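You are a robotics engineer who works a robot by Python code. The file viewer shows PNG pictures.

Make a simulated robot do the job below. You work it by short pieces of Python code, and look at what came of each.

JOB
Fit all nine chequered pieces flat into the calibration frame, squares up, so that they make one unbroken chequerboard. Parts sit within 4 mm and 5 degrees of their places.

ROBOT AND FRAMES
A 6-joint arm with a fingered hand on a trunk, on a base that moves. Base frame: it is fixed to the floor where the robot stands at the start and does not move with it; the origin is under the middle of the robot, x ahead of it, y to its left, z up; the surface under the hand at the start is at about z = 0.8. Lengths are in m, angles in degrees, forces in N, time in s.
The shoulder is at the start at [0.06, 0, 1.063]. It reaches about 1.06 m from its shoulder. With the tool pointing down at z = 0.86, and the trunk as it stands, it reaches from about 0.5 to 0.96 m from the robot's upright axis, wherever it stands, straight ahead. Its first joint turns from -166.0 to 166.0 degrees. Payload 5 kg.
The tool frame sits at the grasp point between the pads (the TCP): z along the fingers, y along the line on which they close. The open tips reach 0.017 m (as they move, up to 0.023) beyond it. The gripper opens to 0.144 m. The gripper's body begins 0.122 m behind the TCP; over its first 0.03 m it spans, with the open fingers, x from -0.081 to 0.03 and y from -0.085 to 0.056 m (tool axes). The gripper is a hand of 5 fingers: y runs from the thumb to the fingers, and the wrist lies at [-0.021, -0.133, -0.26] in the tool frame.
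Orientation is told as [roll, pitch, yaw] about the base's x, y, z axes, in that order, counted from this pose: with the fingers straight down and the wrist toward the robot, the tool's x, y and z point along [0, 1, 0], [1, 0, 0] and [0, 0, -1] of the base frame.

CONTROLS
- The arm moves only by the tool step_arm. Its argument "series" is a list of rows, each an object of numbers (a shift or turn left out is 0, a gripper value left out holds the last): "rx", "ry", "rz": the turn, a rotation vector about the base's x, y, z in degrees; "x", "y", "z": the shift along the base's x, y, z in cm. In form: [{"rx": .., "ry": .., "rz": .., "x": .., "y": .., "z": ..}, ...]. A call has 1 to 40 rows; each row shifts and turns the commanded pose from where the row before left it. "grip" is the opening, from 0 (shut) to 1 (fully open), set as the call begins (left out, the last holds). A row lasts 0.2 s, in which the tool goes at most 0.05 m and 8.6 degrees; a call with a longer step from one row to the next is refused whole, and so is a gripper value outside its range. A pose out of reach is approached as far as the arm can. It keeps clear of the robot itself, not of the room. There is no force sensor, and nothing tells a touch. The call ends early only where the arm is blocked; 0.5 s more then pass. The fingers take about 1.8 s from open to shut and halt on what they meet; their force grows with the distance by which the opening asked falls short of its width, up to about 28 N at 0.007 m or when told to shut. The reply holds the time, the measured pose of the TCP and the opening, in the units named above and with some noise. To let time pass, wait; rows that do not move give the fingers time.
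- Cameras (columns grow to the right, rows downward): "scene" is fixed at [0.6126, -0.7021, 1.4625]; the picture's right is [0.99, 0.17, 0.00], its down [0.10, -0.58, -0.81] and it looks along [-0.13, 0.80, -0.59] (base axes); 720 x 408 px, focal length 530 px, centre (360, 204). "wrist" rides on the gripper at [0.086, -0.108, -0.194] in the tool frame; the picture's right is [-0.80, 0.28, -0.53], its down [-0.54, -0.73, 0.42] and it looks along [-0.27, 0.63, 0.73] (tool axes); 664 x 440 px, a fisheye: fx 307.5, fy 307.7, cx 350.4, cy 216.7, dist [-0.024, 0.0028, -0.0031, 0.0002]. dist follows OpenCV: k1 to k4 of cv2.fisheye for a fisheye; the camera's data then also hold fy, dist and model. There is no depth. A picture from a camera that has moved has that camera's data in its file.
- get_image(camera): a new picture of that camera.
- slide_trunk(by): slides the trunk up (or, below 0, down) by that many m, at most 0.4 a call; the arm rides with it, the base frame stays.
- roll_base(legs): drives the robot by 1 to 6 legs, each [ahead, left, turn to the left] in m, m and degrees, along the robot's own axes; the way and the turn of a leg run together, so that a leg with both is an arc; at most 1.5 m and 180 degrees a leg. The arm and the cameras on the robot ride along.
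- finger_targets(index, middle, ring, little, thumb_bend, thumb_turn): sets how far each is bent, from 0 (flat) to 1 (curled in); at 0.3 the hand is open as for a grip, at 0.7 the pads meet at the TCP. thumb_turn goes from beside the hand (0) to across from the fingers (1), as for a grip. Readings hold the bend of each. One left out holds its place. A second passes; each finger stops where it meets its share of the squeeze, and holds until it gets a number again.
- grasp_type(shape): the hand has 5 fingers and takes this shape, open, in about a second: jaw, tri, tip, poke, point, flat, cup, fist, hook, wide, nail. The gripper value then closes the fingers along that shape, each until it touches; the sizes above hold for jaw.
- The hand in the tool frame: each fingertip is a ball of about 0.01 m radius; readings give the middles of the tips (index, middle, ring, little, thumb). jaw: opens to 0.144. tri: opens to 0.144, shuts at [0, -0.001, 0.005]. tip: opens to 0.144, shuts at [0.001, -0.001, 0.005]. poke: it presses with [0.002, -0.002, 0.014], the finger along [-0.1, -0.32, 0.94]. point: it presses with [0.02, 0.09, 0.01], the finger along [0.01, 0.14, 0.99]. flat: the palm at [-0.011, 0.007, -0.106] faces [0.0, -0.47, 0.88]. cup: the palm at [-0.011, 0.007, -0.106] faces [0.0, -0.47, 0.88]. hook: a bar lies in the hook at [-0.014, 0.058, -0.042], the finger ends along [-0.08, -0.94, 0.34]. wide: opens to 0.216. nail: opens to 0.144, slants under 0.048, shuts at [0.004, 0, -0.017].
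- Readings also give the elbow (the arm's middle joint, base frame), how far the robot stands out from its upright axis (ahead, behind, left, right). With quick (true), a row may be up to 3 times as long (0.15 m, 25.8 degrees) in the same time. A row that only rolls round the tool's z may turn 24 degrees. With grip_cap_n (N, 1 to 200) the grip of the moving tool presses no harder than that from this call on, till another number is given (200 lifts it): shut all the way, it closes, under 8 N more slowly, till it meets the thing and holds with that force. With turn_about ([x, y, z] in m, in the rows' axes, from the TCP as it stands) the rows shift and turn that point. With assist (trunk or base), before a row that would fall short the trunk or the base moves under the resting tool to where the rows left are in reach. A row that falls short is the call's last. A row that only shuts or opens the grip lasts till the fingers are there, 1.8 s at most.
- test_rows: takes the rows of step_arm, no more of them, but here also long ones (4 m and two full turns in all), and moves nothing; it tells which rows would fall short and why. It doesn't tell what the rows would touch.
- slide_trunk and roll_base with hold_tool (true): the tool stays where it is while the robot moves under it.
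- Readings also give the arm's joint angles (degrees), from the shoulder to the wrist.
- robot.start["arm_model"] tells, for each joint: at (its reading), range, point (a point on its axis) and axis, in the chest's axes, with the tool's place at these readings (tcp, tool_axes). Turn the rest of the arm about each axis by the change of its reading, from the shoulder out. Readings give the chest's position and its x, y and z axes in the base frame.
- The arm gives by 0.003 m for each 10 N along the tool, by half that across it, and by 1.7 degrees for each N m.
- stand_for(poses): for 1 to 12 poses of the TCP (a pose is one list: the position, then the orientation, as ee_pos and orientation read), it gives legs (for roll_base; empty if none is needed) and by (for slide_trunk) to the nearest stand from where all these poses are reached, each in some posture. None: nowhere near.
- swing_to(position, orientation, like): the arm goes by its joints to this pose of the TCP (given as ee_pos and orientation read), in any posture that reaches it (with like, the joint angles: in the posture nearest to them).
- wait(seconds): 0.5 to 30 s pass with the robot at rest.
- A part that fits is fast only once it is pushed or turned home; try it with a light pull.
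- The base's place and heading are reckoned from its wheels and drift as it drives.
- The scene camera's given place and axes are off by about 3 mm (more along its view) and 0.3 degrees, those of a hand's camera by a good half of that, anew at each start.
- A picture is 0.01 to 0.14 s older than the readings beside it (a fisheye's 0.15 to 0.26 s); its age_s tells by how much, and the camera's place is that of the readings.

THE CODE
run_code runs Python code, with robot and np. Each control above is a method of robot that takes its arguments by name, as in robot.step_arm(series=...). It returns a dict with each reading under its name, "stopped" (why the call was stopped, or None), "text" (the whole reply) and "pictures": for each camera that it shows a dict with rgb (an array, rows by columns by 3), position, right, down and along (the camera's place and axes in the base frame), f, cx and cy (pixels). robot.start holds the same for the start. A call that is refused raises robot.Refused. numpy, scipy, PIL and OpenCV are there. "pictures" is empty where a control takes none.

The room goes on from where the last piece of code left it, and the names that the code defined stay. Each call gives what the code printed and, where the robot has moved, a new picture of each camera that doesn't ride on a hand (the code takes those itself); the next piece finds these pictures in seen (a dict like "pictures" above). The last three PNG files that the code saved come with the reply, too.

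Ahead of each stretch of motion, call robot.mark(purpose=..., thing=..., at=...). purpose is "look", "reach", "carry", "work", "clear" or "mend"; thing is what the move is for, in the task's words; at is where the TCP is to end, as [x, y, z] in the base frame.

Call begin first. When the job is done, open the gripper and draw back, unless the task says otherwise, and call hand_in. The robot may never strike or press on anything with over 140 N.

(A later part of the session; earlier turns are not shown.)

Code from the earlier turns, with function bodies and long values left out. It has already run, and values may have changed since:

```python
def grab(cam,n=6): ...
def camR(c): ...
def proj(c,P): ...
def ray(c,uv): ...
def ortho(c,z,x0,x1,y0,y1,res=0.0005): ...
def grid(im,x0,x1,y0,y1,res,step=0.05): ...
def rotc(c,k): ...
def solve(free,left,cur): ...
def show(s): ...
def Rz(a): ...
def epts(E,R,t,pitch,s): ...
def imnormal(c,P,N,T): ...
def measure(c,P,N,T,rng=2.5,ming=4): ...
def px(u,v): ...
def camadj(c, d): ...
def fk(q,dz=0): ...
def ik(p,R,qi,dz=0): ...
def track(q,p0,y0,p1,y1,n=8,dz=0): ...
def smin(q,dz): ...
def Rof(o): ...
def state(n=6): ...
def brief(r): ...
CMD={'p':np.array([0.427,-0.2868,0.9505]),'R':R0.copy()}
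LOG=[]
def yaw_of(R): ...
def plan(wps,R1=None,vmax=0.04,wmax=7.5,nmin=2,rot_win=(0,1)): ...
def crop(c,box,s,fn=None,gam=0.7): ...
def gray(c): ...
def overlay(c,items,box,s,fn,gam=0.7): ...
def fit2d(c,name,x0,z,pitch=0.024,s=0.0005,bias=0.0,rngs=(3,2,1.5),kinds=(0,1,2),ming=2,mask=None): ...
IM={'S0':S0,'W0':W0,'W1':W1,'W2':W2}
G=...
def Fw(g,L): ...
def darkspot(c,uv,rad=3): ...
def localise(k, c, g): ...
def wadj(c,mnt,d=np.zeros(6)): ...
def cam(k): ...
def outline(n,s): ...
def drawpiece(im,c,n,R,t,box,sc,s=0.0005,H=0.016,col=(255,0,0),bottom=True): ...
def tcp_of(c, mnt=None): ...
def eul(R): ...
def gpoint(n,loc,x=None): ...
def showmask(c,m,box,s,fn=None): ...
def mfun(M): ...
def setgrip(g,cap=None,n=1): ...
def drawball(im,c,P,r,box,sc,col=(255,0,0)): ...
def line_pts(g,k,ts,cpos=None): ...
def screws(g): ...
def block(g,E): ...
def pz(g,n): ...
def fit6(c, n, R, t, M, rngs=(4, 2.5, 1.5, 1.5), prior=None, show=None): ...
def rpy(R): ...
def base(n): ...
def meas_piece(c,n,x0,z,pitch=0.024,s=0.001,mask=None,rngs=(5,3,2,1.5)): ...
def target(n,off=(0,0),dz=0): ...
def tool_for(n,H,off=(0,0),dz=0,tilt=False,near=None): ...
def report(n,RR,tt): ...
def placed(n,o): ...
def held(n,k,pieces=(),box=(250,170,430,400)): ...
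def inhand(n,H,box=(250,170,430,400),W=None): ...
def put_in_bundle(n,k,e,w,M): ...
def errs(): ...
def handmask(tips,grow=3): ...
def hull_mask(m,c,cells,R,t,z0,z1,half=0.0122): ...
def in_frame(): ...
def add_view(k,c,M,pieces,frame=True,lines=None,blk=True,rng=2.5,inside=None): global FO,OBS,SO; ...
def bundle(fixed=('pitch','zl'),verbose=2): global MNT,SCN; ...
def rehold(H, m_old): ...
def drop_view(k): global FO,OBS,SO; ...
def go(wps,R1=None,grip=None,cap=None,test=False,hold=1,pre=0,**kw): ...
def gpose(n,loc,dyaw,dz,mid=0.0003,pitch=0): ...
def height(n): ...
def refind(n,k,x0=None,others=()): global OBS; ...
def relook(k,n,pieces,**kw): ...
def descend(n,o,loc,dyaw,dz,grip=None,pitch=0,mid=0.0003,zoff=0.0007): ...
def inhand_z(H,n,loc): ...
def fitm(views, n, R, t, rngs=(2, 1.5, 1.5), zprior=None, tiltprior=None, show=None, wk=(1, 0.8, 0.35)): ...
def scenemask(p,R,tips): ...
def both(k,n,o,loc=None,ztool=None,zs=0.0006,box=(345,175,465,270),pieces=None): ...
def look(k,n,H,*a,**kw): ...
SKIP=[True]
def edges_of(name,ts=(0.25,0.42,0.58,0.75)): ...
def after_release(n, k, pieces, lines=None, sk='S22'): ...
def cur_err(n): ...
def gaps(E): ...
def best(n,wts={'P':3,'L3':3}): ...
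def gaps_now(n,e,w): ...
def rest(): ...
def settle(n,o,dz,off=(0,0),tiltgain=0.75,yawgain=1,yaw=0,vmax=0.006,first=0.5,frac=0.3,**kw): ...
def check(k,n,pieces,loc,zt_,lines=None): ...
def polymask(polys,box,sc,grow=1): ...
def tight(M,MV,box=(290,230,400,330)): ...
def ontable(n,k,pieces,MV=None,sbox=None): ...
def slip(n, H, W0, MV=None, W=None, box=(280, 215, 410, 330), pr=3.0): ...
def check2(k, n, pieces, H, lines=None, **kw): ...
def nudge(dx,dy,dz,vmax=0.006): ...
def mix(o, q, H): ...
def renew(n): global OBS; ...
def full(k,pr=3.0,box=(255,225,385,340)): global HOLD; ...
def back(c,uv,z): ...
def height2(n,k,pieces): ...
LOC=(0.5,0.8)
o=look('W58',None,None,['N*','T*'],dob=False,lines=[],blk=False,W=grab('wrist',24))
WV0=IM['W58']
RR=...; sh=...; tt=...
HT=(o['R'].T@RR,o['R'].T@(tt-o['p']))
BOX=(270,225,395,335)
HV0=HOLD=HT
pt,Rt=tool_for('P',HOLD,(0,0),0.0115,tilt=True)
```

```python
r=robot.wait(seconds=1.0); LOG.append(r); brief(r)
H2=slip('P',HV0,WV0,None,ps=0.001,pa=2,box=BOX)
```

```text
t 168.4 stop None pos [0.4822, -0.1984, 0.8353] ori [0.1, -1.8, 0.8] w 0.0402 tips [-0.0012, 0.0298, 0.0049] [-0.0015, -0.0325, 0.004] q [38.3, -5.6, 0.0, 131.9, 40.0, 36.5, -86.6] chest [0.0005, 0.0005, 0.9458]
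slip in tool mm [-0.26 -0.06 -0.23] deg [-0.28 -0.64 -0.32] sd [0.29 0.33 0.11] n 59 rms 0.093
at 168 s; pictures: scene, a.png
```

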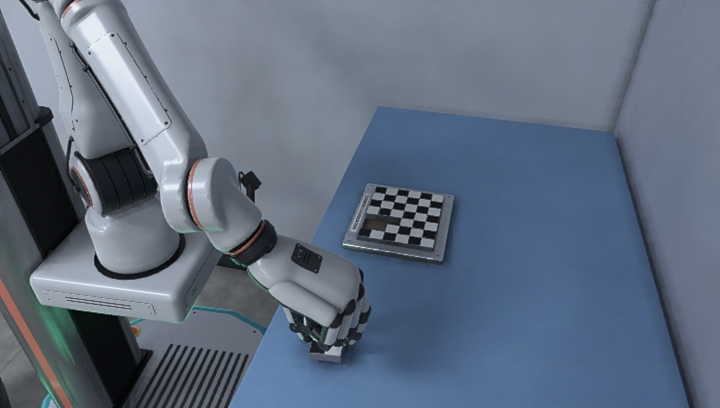

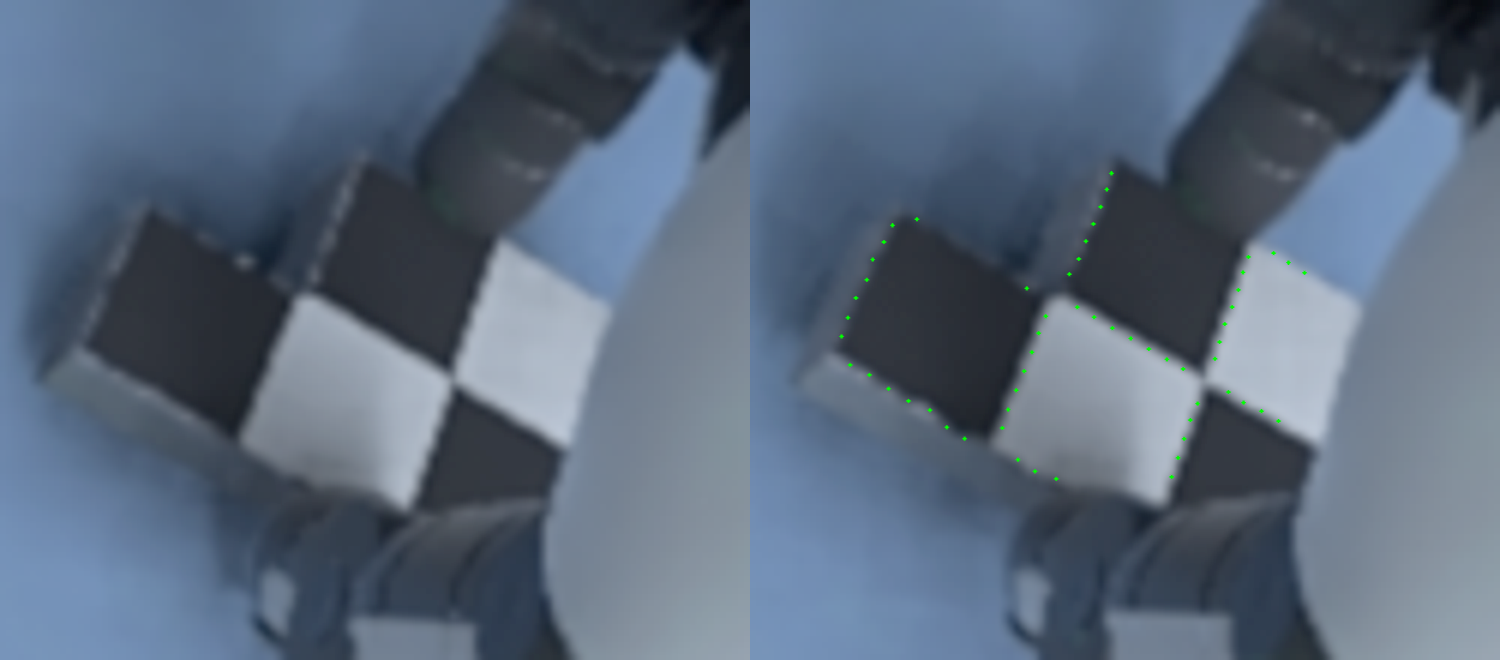

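```python
HOLD=H2; print(best('P'))
ph,Rh=tool_for('P',HOLD,(0.0001,-0.0001),0.0205,tilt=True); print(ph,eul(Rh))
ph=ph-np.array([0.0,0.0028,0.0])
wps=[CMD['p']+[0.003,0.008,0.024],np.r_[(CMD['p']*0.35+ph*0.65)[:2]+[0.01,0],0.864],ph+[0,-0.003,0.01],ph]
dy=yaw_of(Rh)-yaw_of(CMD['R']); print(dy)
go(wps,(Rh,dy),test=True,rot_win=(0.03,0.92))
go(wps,(Rh,dy),rot_win=(0.03,0.92),hold=0); rest()
PCS=['U*','Y*','N*','T*','F*','V*','L4*']
m=full('W59',box=BOX)
```

```text
P [ 0.11 -0.09  0.17] least gap 1.19
[ 0.1069 -0.0926  0.168 ]
[0.5161 0.0963 0.8474] [  0.6715  -1.4614 -94.3599]
-95.3323338033607
17 every row is in reach
t 173.2 stop None pos [0.5146, 0.0964, 0.8478] ori [0.4, -1.4, -94.4] w 0.0391 tips [0.0006, 0.0294, 0.0058] [-0.0015, -0.0325, 0.004] q [-28.1, 14.5, 0.0, 105.9, -63.0, 100.3, 102.4] chest [0.0007, 0.0011, 0.9464]
   cmd [0.5161 0.0935 0.8474] yaw -94.36 meas-cmd mm [-1.5  2.9  0.4] rows 17
slip in tool mm [0.5  0.27 0.3 ] deg [ 1.72 -0.09 -0.91] sd [0.29 0.36 0.13] n 53 rms 0.096
W59 U* d mm [0.06 0.01 0.04] 54 0.12
W59 Y* d mm [0.02 0.08 0.05] 32 0.12
W59 N* d mm [ 0.05 -0.05 -0.2 ] 17 0.1
W59 T* d mm [-0.03  0.03 -0.05] 48 0.11
W59 F* d mm [-0.1  0.  -0.1] 48 0.12
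W59 V* d mm [-0.16 -0.27 -0.5 ] 32 0.14
W59 L4* d mm [ 0.03 -0.23  0.26] 25 0.12
tool [0.5149 0.0968 0.8477] [  0.7026  -1.3973 -94.3426] minus cmd [-1.3  3.3  0.3] [0.03 0.06 0.02] DI [-0.5  0.1 -1.1] [ 0.04 -0.23 -0.01]
P error in frame axes mm [-0.47 -0.07 20.34] deg [ 2.07 -0.55  0.63]
gaps mm {'N': 0.96, 'wall': 0.82, 'V': 1.44, 'L4': 1.28, 'F': 2.04}
P error in frame axes mm [-0.73 -0.36 19.71] deg [ 1.18 -0.44  0.63]
  both: {'n': [58, 48], 'rms': 0.12, 'sd_mm': array([0.13, 0.13, 0.24]), 'sd_deg': array([0.72, 0.6 , 0.3 ])} top under TCP 7.87
mix: P error in frame axes mm [-0.6  -0.21 20.04] deg [ 1.62 -0.5   0.63]
gaps mm {'N': 0.82, 'wall': 0.69, 'V': 1.59, 'L4': 1.45, 'F': 2.17}
at 174 s; pictures: scene, a.png, b.png, c.png
```

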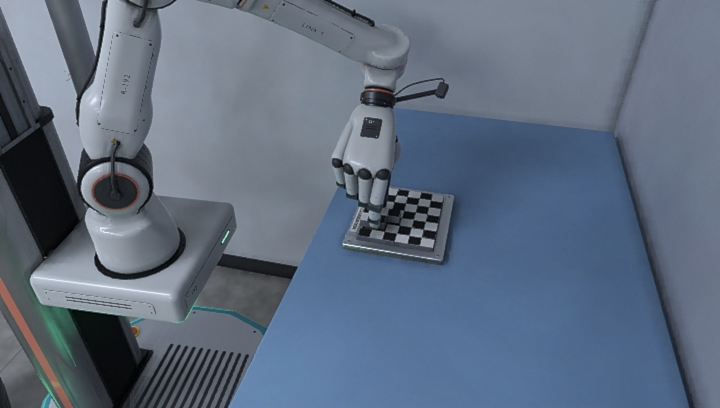

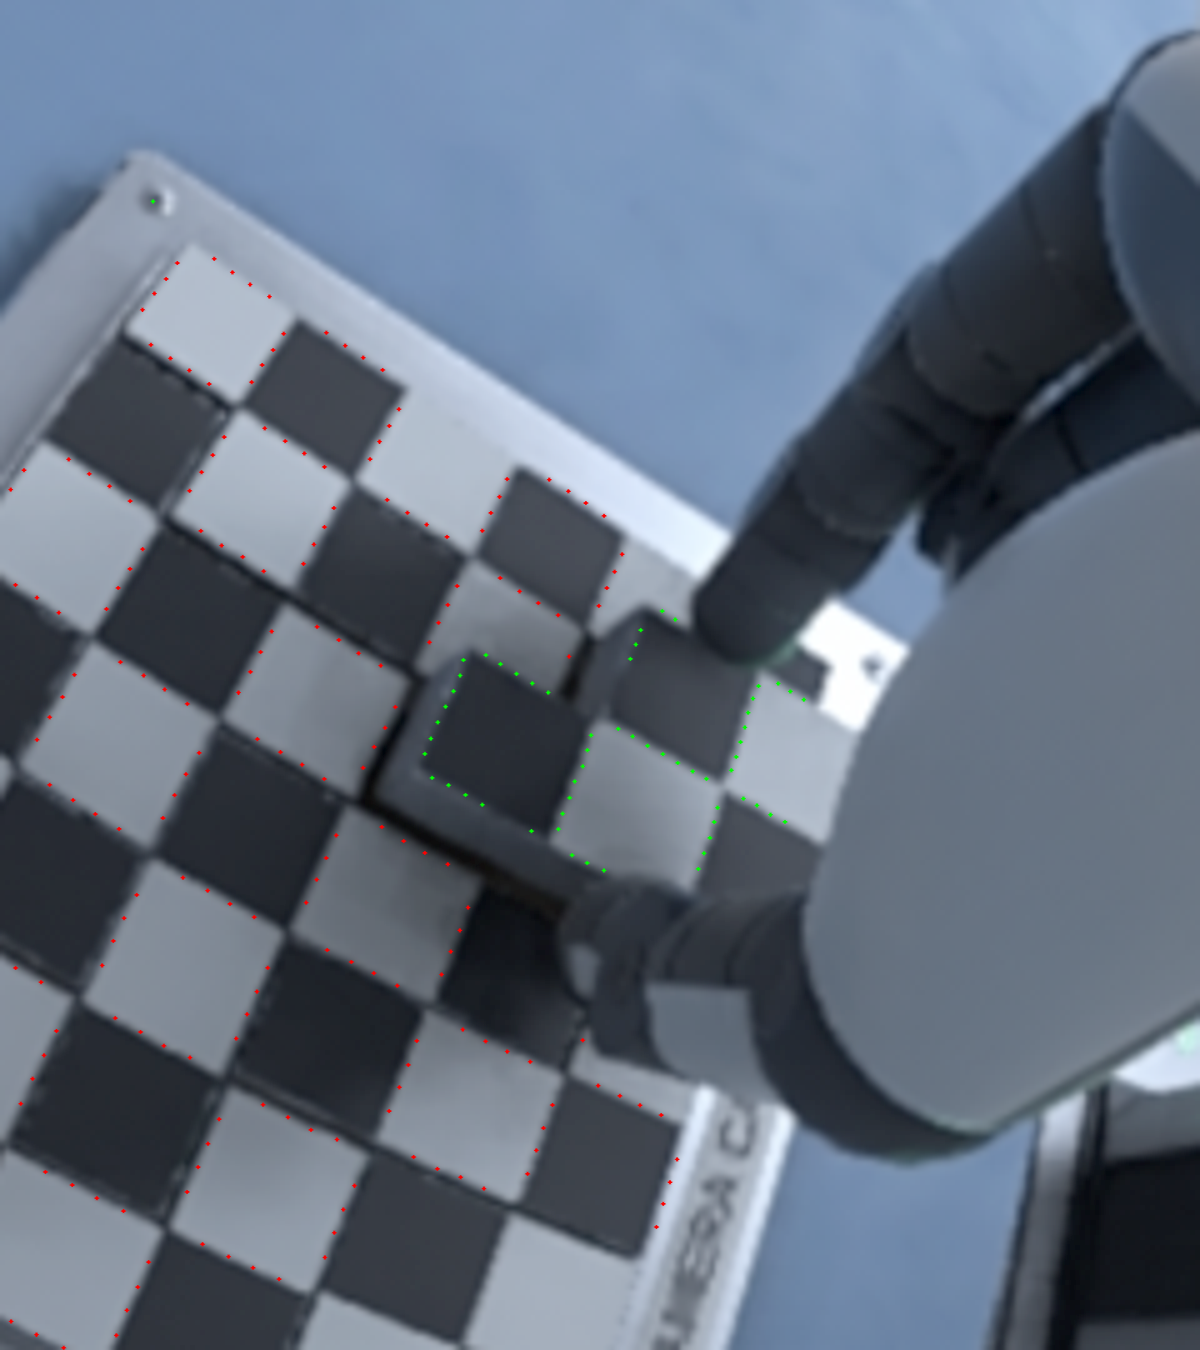

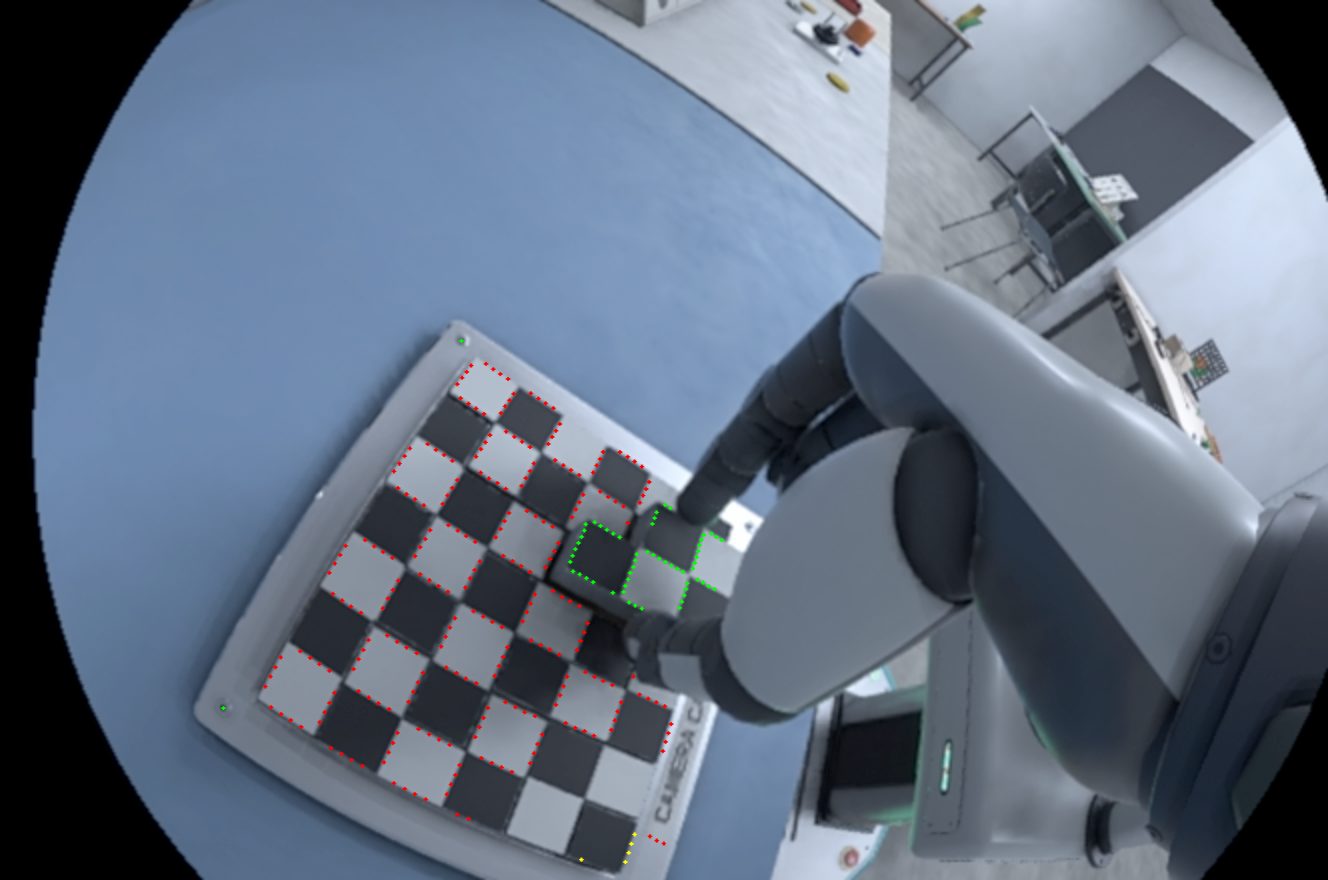

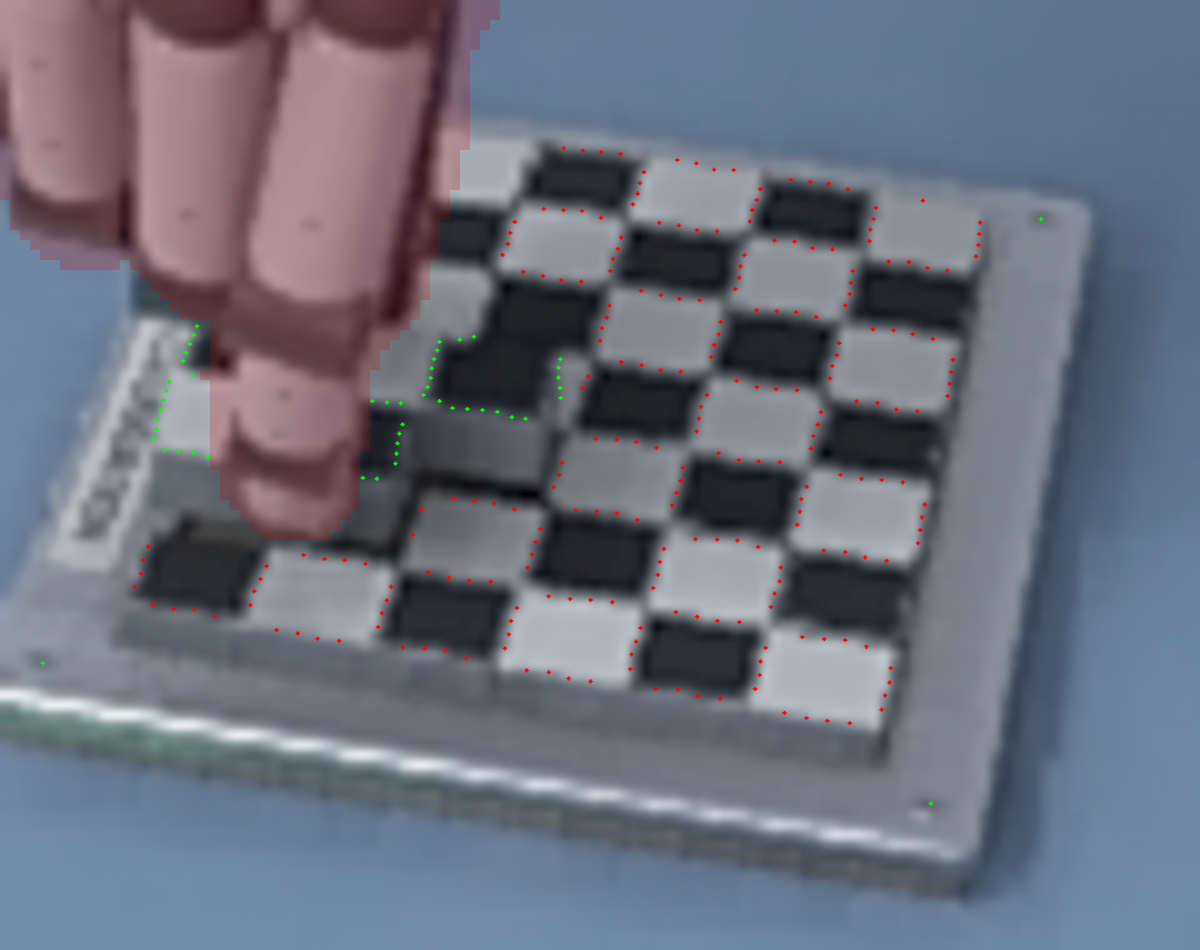

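```python
nudge(0.8,-0.2,-2.6)
m=full('W60',box=BOX)
```

```text
t 174.2 stop None pos [0.5172, 0.0952, 0.8451] ori [0.4, -1.4, -94.4] w 0.0391 tips [0.0006, 0.0294, 0.0058] [-0.0015, -0.0325, 0.004] q [-28.0, 14.9, 0.0, 105.9, -62.9, 100.0, 102.7] chest [0.0008, 0.0012, 0.9464]
   cmd [0.5169 0.0932 0.8448] yaw -94.36 meas-cmd mm [0.3 2.  0.3] rows 1
slip in tool mm [0.56 0.19 0.16] deg [ 1.79 -0.13 -0.92] sd [0.3  0.35 0.13] n 51 rms 0.102
W60 U* d mm [ 0.06 -0.01  0.05] 52 0.11
W60 Y* d mm [-0.    0.06  0.03] 32 0.12
W60 N* d mm [ 0.06  0.02 -0.11] 17 0.13
W60 T* d mm [-0.04  0.1  -0.17] 48 0.11
W60 F* d mm [-0.09 -0.   -0.08] 46 0.12
W60 V* d mm [-0.11 -0.21 -0.34] 32 0.15
W60 L4* d mm [ 0.09 -0.26  0.29] 24 0.14
tool [0.5158 0.0966 0.8448] [  0.6655  -1.4413 -94.3494] minus cmd [-1.1  3.3 -0. ] [-0.01  0.02  0.01] DI [-1.5  0.6 -0.4] [-0.01 -0.13 -0.07]
P error in frame axes mm [ 0.53 -0.1  17.6 ] deg [ 2.1  -0.48  0.64]
gaps mm {'N': 0.93, 'wall': 1.82, 'V': 1.48, 'L4': 1.26, 'F': 1.03}
P error in frame axes mm [ 0.05 -0.67 16.48] deg [ 1.14 -0.21  0.54]
  both: {'n': [58, 56], 'rms': 0.286, 'sd_mm': array([0.13, 0.15, 0.26]), 'sd_deg': array([0.67, 0.62, 0.29])} top under TCP 8.19
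mix: P error in frame axes mm [ 0.29 -0.39 17.04] deg [ 1.62 -0.34  0.59]
gaps mm {'N': 0.67, 'wall': 1.6, 'V': 1.77, 'L4': 1.54, 'F': 1.27}
at 175 s; pictures: scene, a.png, b.png, c.png
```

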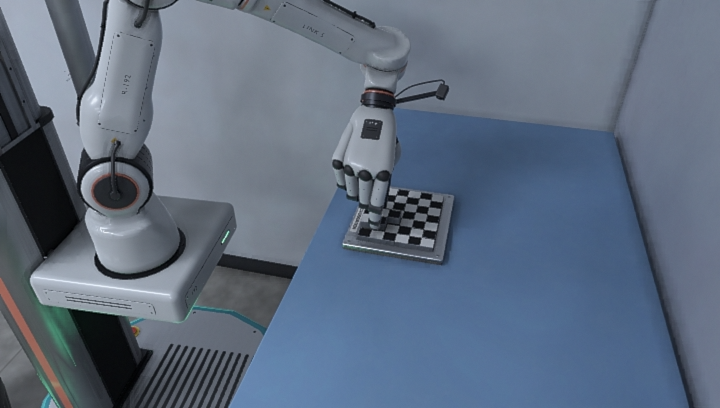

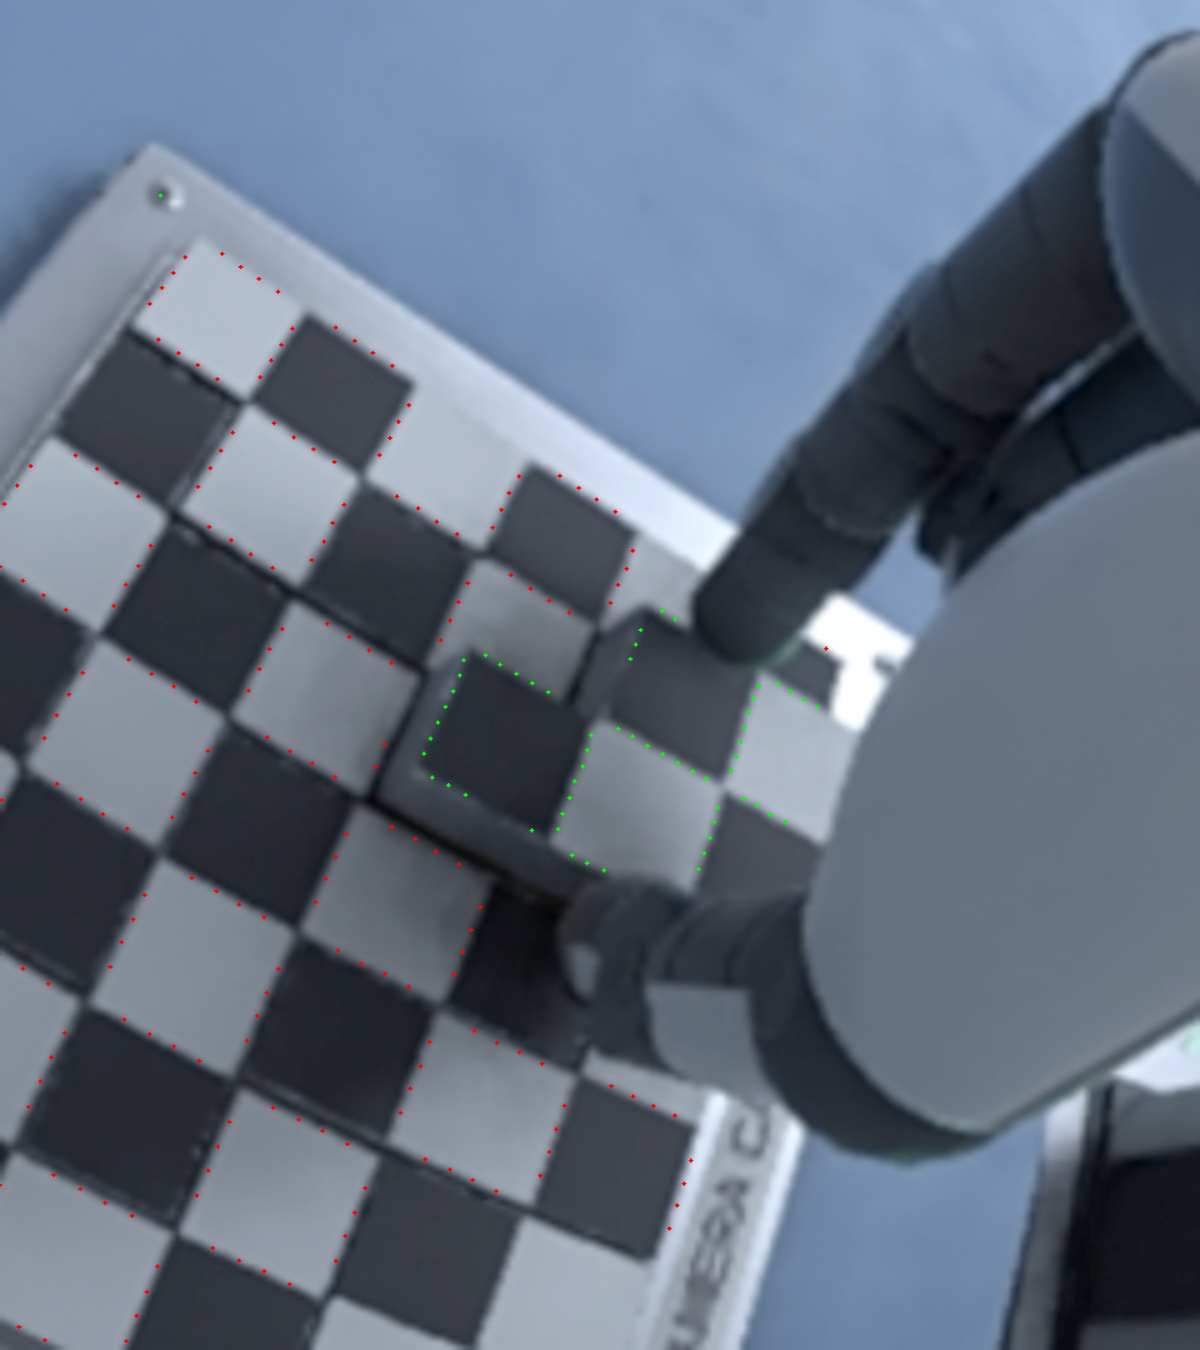

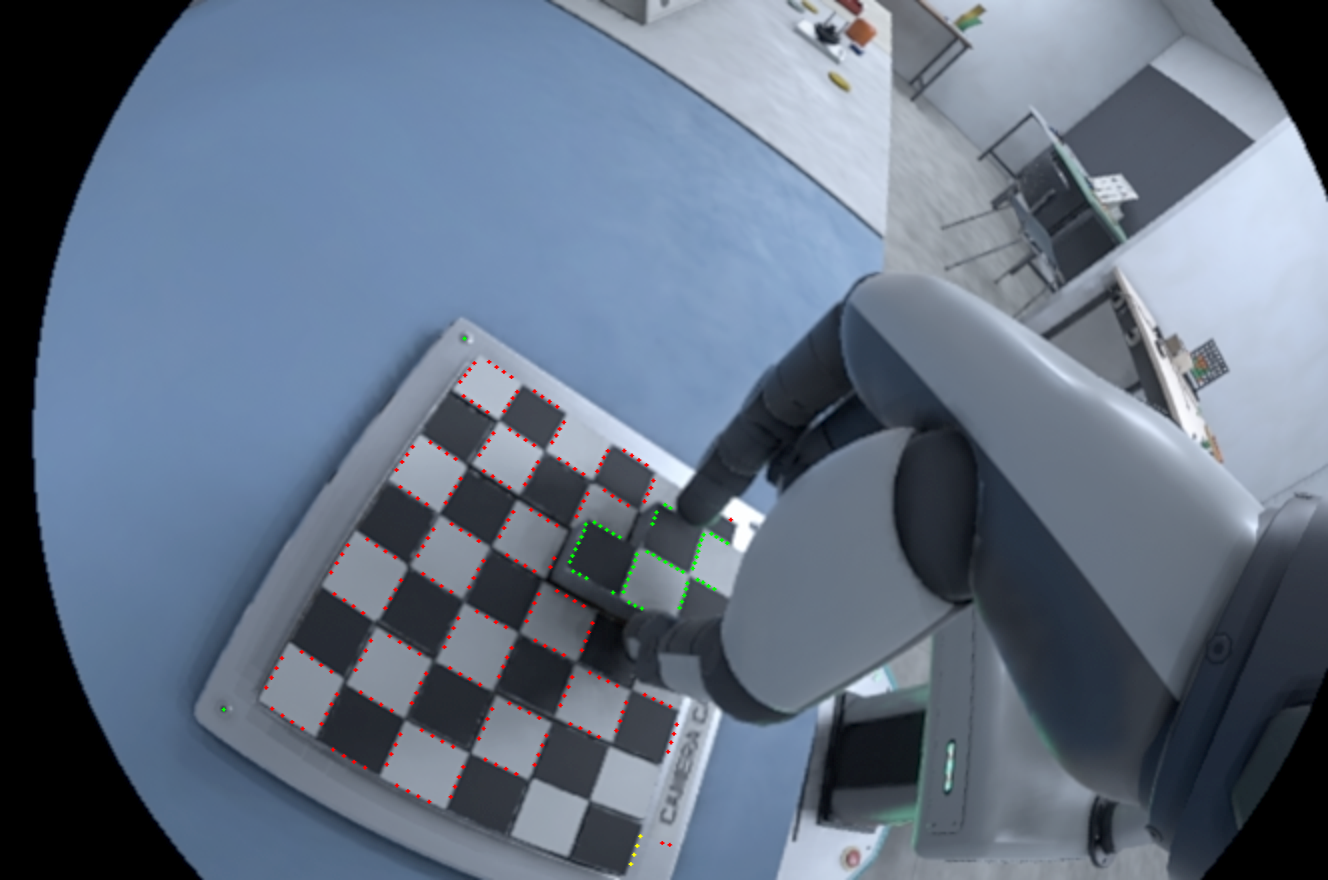

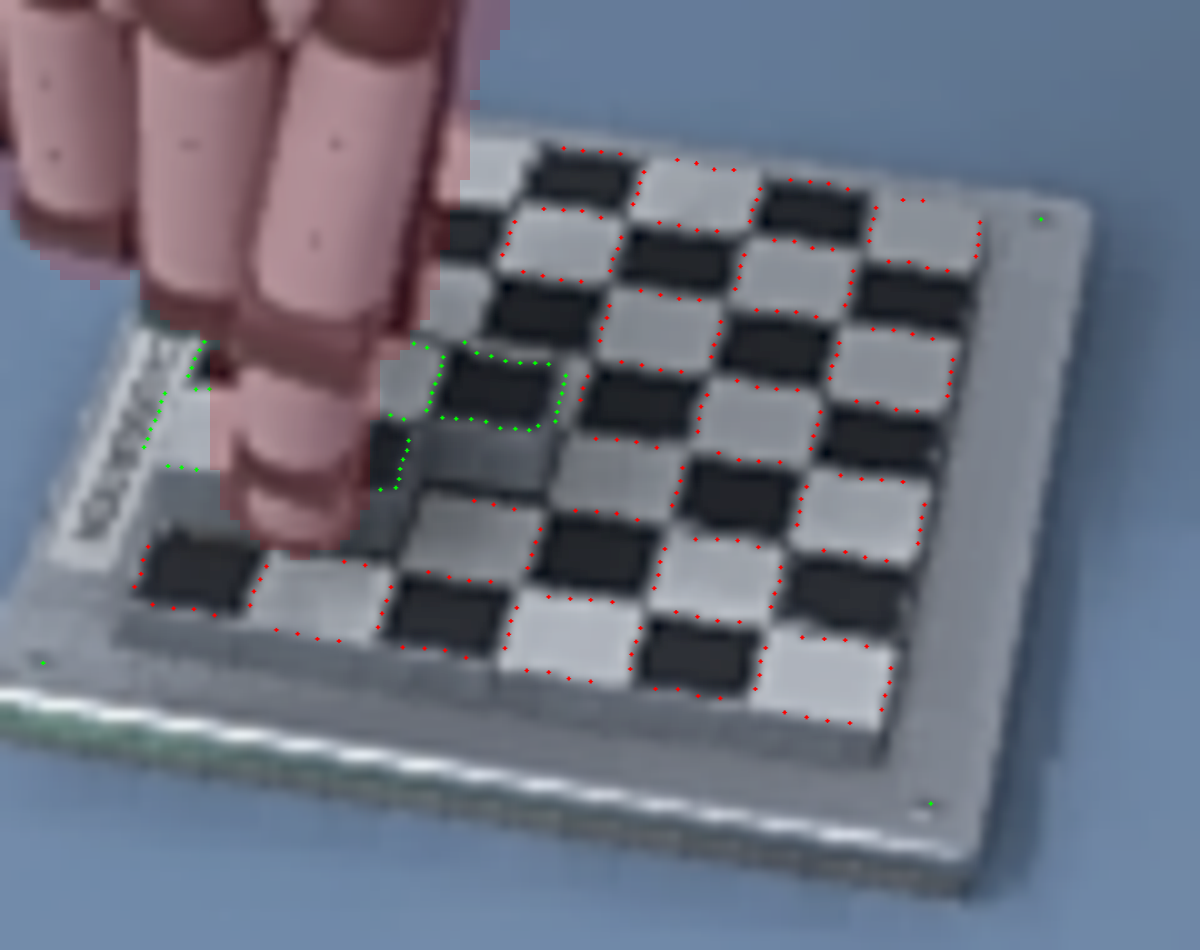

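```python
SKIP[0]=True
nudge(0.0,0.0,-5.8,vmax=0.003)
m=full('W61',box=BOX)
```

```text
t 175.4 stop None pos [0.5164, 0.0958, 0.8402] ori [0.4, -1.3, -94.4] w 0.0397 tips [0.0006, 0.0294, 0.0058] [-0.0001, -0.0316, 0.0038] q [-28.1, 15.2, 0.0, 106.3, -62.5, 99.0, 103.5] chest [0.0007, 0.0011, 0.9465]
   cmd [0.5169 0.0932 0.839 ] yaw -94.36 meas-cmd mm [-0.5  2.6  1.2] rows 2
slip in tool mm [0.65 0.36 0.1 ] deg [ 2.08  0.09 -0.74] sd [0.31 0.33 0.13] n 34 rms 0.107
W61 U* d mm [ 0.06 -0.03  0.06] 54 0.12
W61 Y* d mm [-0.01  0.07 -0.  ] 33 0.13
W61 N* d mm [-0.16  0.13  0.25] 16 0.15
W61 T* d mm [ 0.02  0.03 -0.03] 48 0.12
W61 F* d mm [-0.04  0.01 -0.04] 44 0.11
W61 V* d mm [-0.2  -0.12 -0.51] 28 0.18
W61 L4* d mm [ 0.05 -0.05 -0.2 ] 24 0.17
tool [0.5156 0.0969 0.8393] [  0.677   -1.2964 -94.3263] minus cmd [-1.3  3.7  0.3] [0.01 0.16 0.03] DI [-0.7 -1.3  0.7] [-0.12 -0.12 -0.01]
P error in frame axes mm [ 0.38  0.07 12.18] deg [ 2.53 -0.71  0.48]
gaps mm {'N': 1.18, 'wall': 1.73, 'V': 1.32, 'L4': 1.05, 'F': 1.19}
P error in frame axes mm [ 0.07 -0.4  11.36] deg [ 1.76 -0.54  0.6 ]
  both: {'n': [35, 26], 'rms': 0.165, 'sd_mm': array([0.15, 0.16, 0.3 ]), 'sd_deg': array([0.7, 0.7, 0.3])} top under TCP 7.84
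mix: P error in frame axes mm [ 0.23 -0.16 11.77] deg [ 2.15 -0.63  0.54]
gaps mm {'N': 0.92, 'wall': 1.55, 'V': 1.56, 'L4': 1.29, 'F': 1.34}
at 176 s; pictures: scene, a.png, b.png, c.png
```

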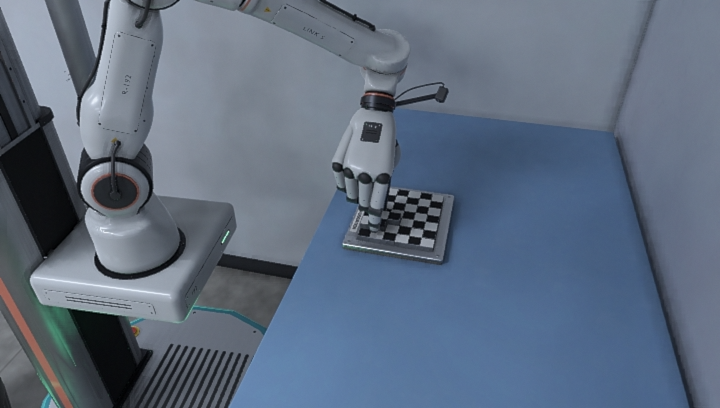

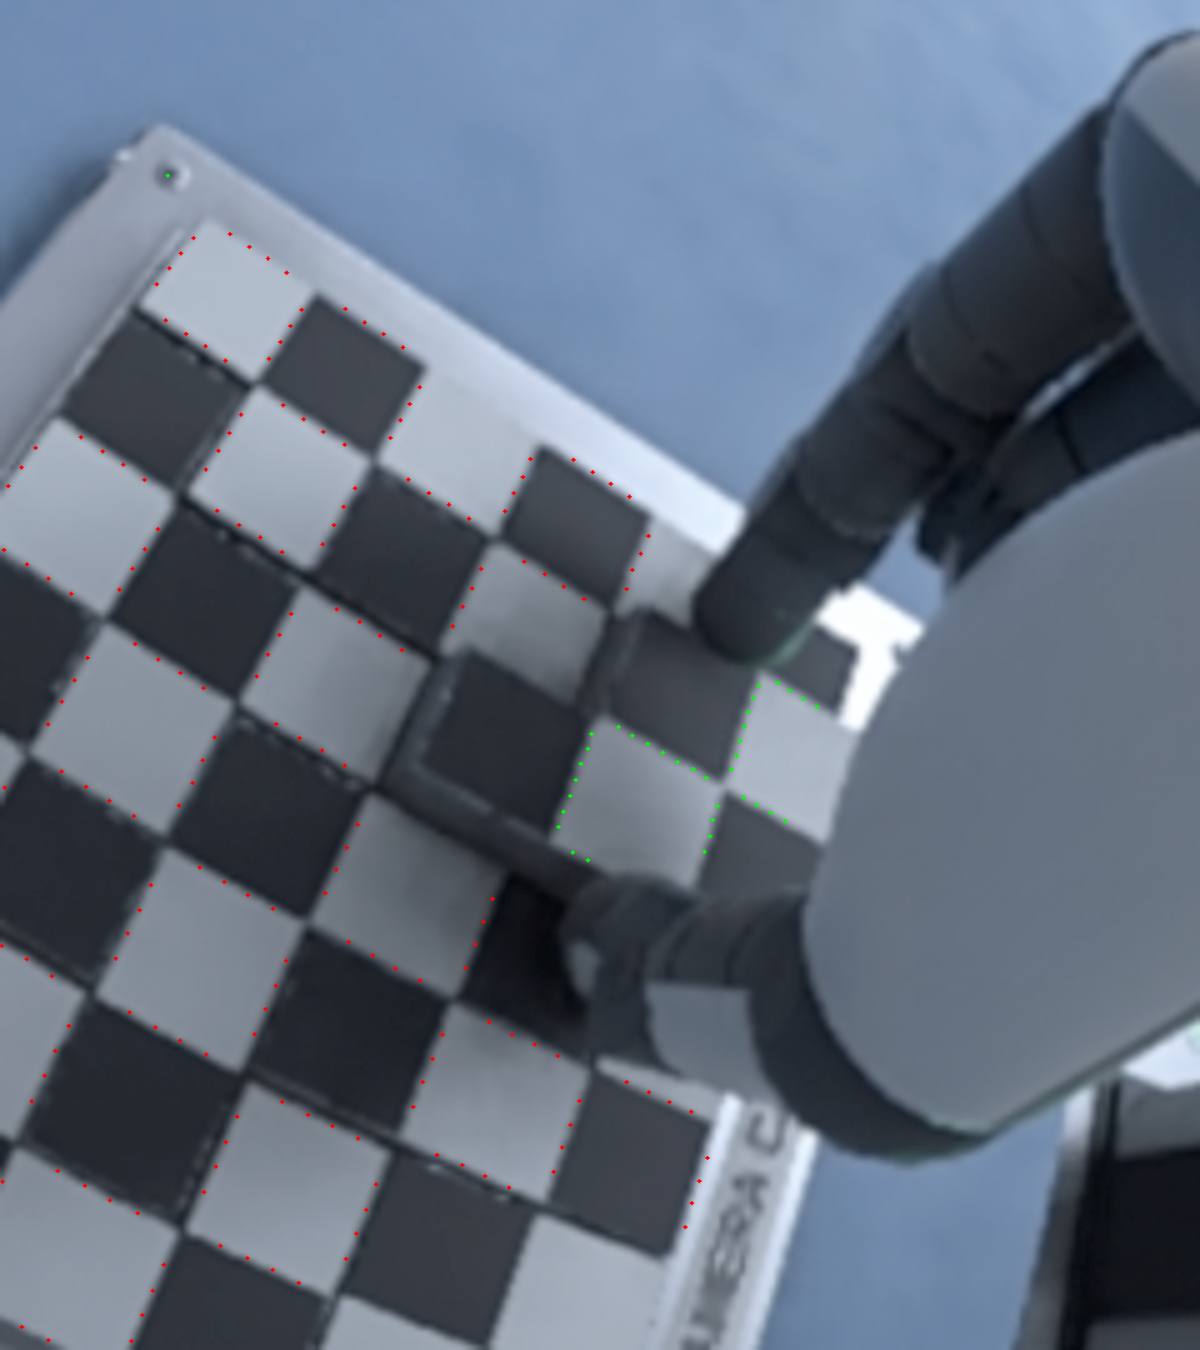

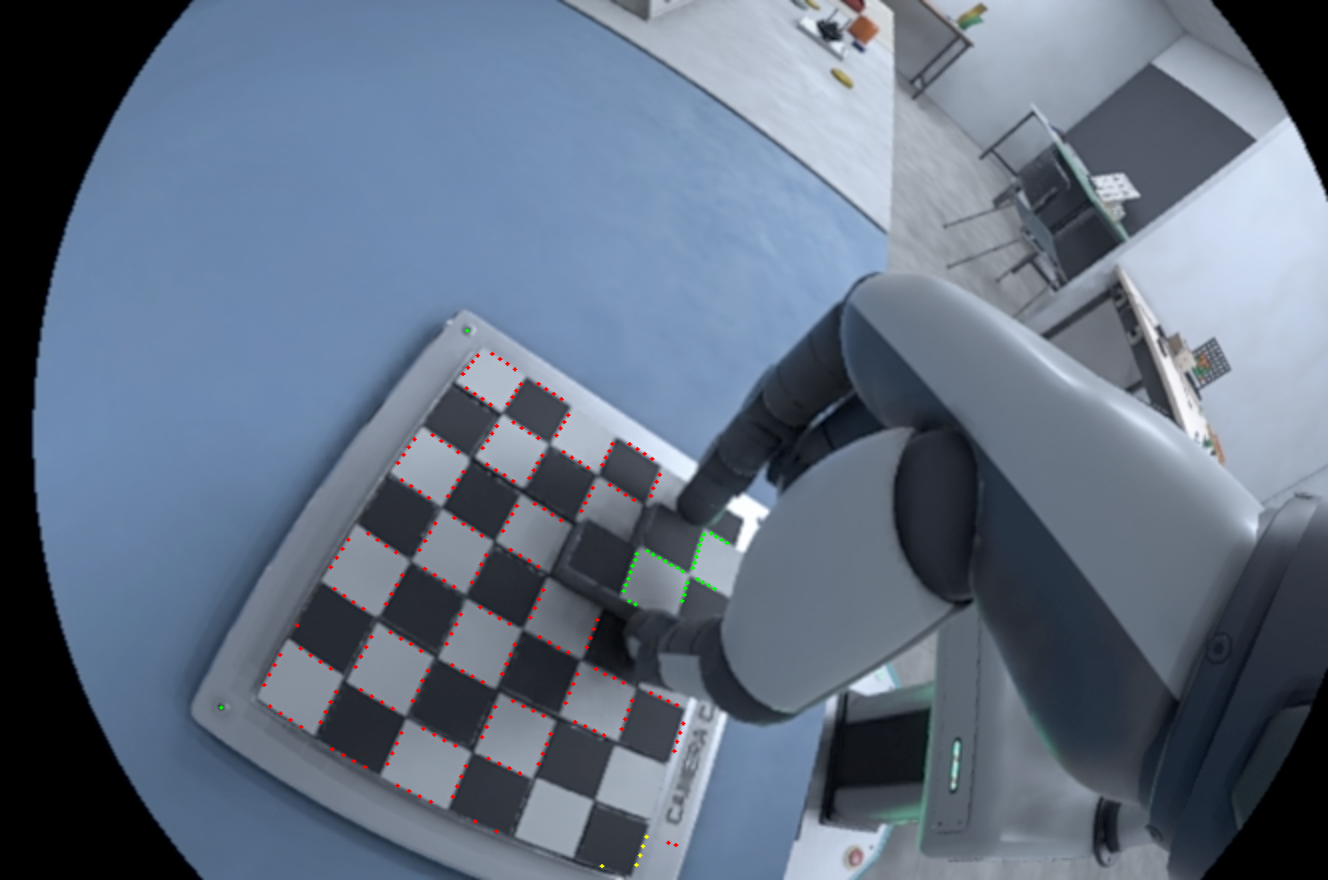

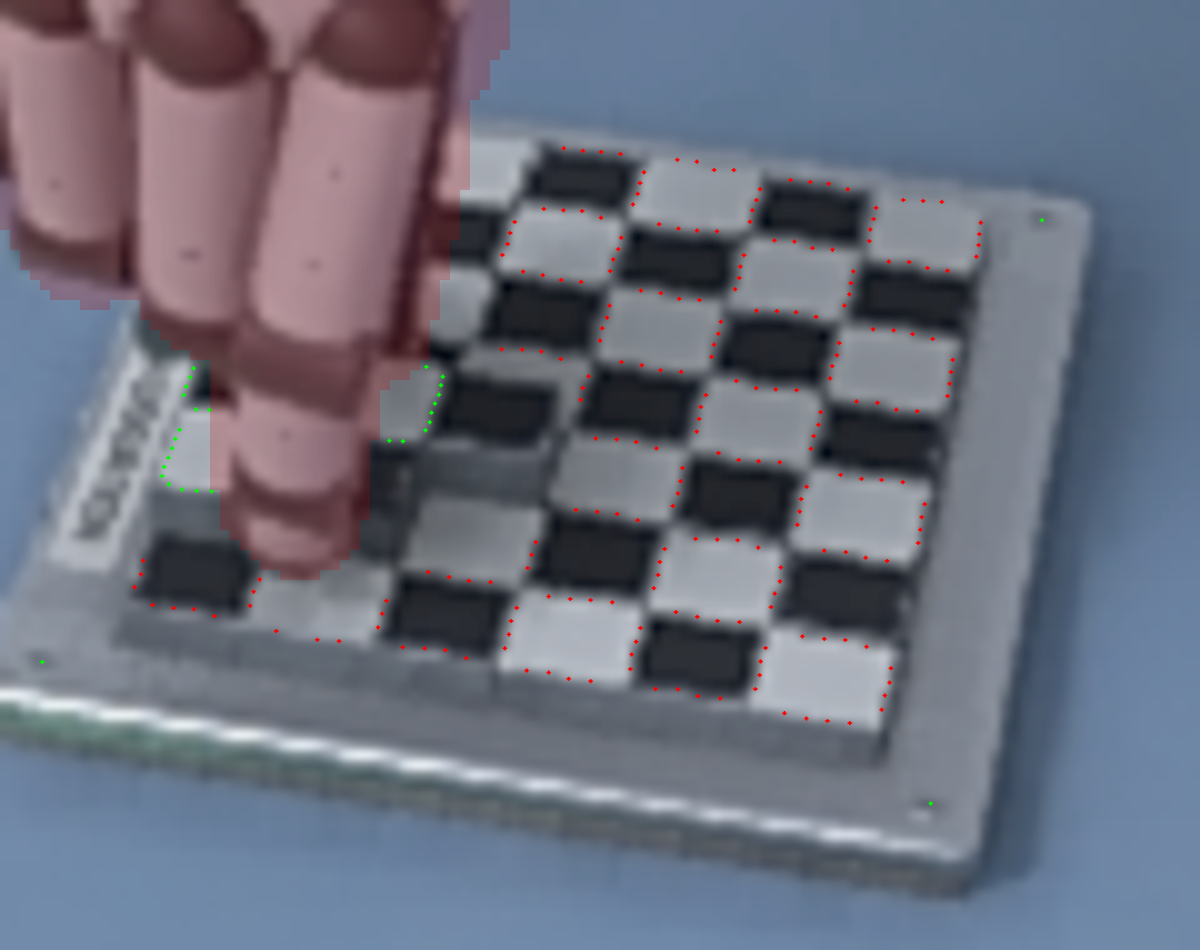

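```python
robot.mark(purpose='clear',thing='P-shaped chequered piece',at=[float(v) for v in CMD['p']+[0,0,0.015]])
setgrip(0.39,n=2); rest()
o=after_release('P','W62',PCS)
```

```text
t 177.6 stop None pos [0.516, 0.0956, 0.8387] ori [0.5, -1.3, -94.4] w 0.0594 tips [0.0003, 0.0384, 0.006] [-0.0002, -0.0436, 0.0035] q [-27.9, 15.1, 0.0, 106.3, -62.4, 98.9, 103.4] chest [0.0007, 0.0011, 0.9465]
W62 U* d mm [ 0.   -0.09  0.04] 54 0.11
W62 Y* d mm [ 0.05 -0.02  0.08] 32 0.12
W62 N* d mm [-0.11  0.13  0.46] 32 0.14
W62 T* d mm [-0.01  0.08 -0.06] 48 0.1
W62 F* d mm [-0.05 -0.03 -0.08] 48 0.11
W62 V* d mm [ 0.04  0.08 -0.19] 32 0.1
W62 L4* d mm [ 0.02  0.84 -0.74] 16 0.17
tool [0.5164 0.097  0.8395] [  0.6948  -1.0715 -94.2964] minus cmd [-0.5  3.8  0.4] [0.02 0.39 0.06] DI [-0.2 -0.6  1.3] [ 0.06 -0.25  0.  ]
P error in frame axes mm [0.45 0.03 0.02] deg [ 0.28 -0.46  0.61]
  both: {'n': [49, 26], 'rms': 0.102, 'sd_mm': array([0.11, 0.11, 0.22]), 'sd_deg': array([0.53, 0.57, 0.24])} top under TCP 19.19
at 178 s; pictures: scene, a.png, b.png, c.png
```

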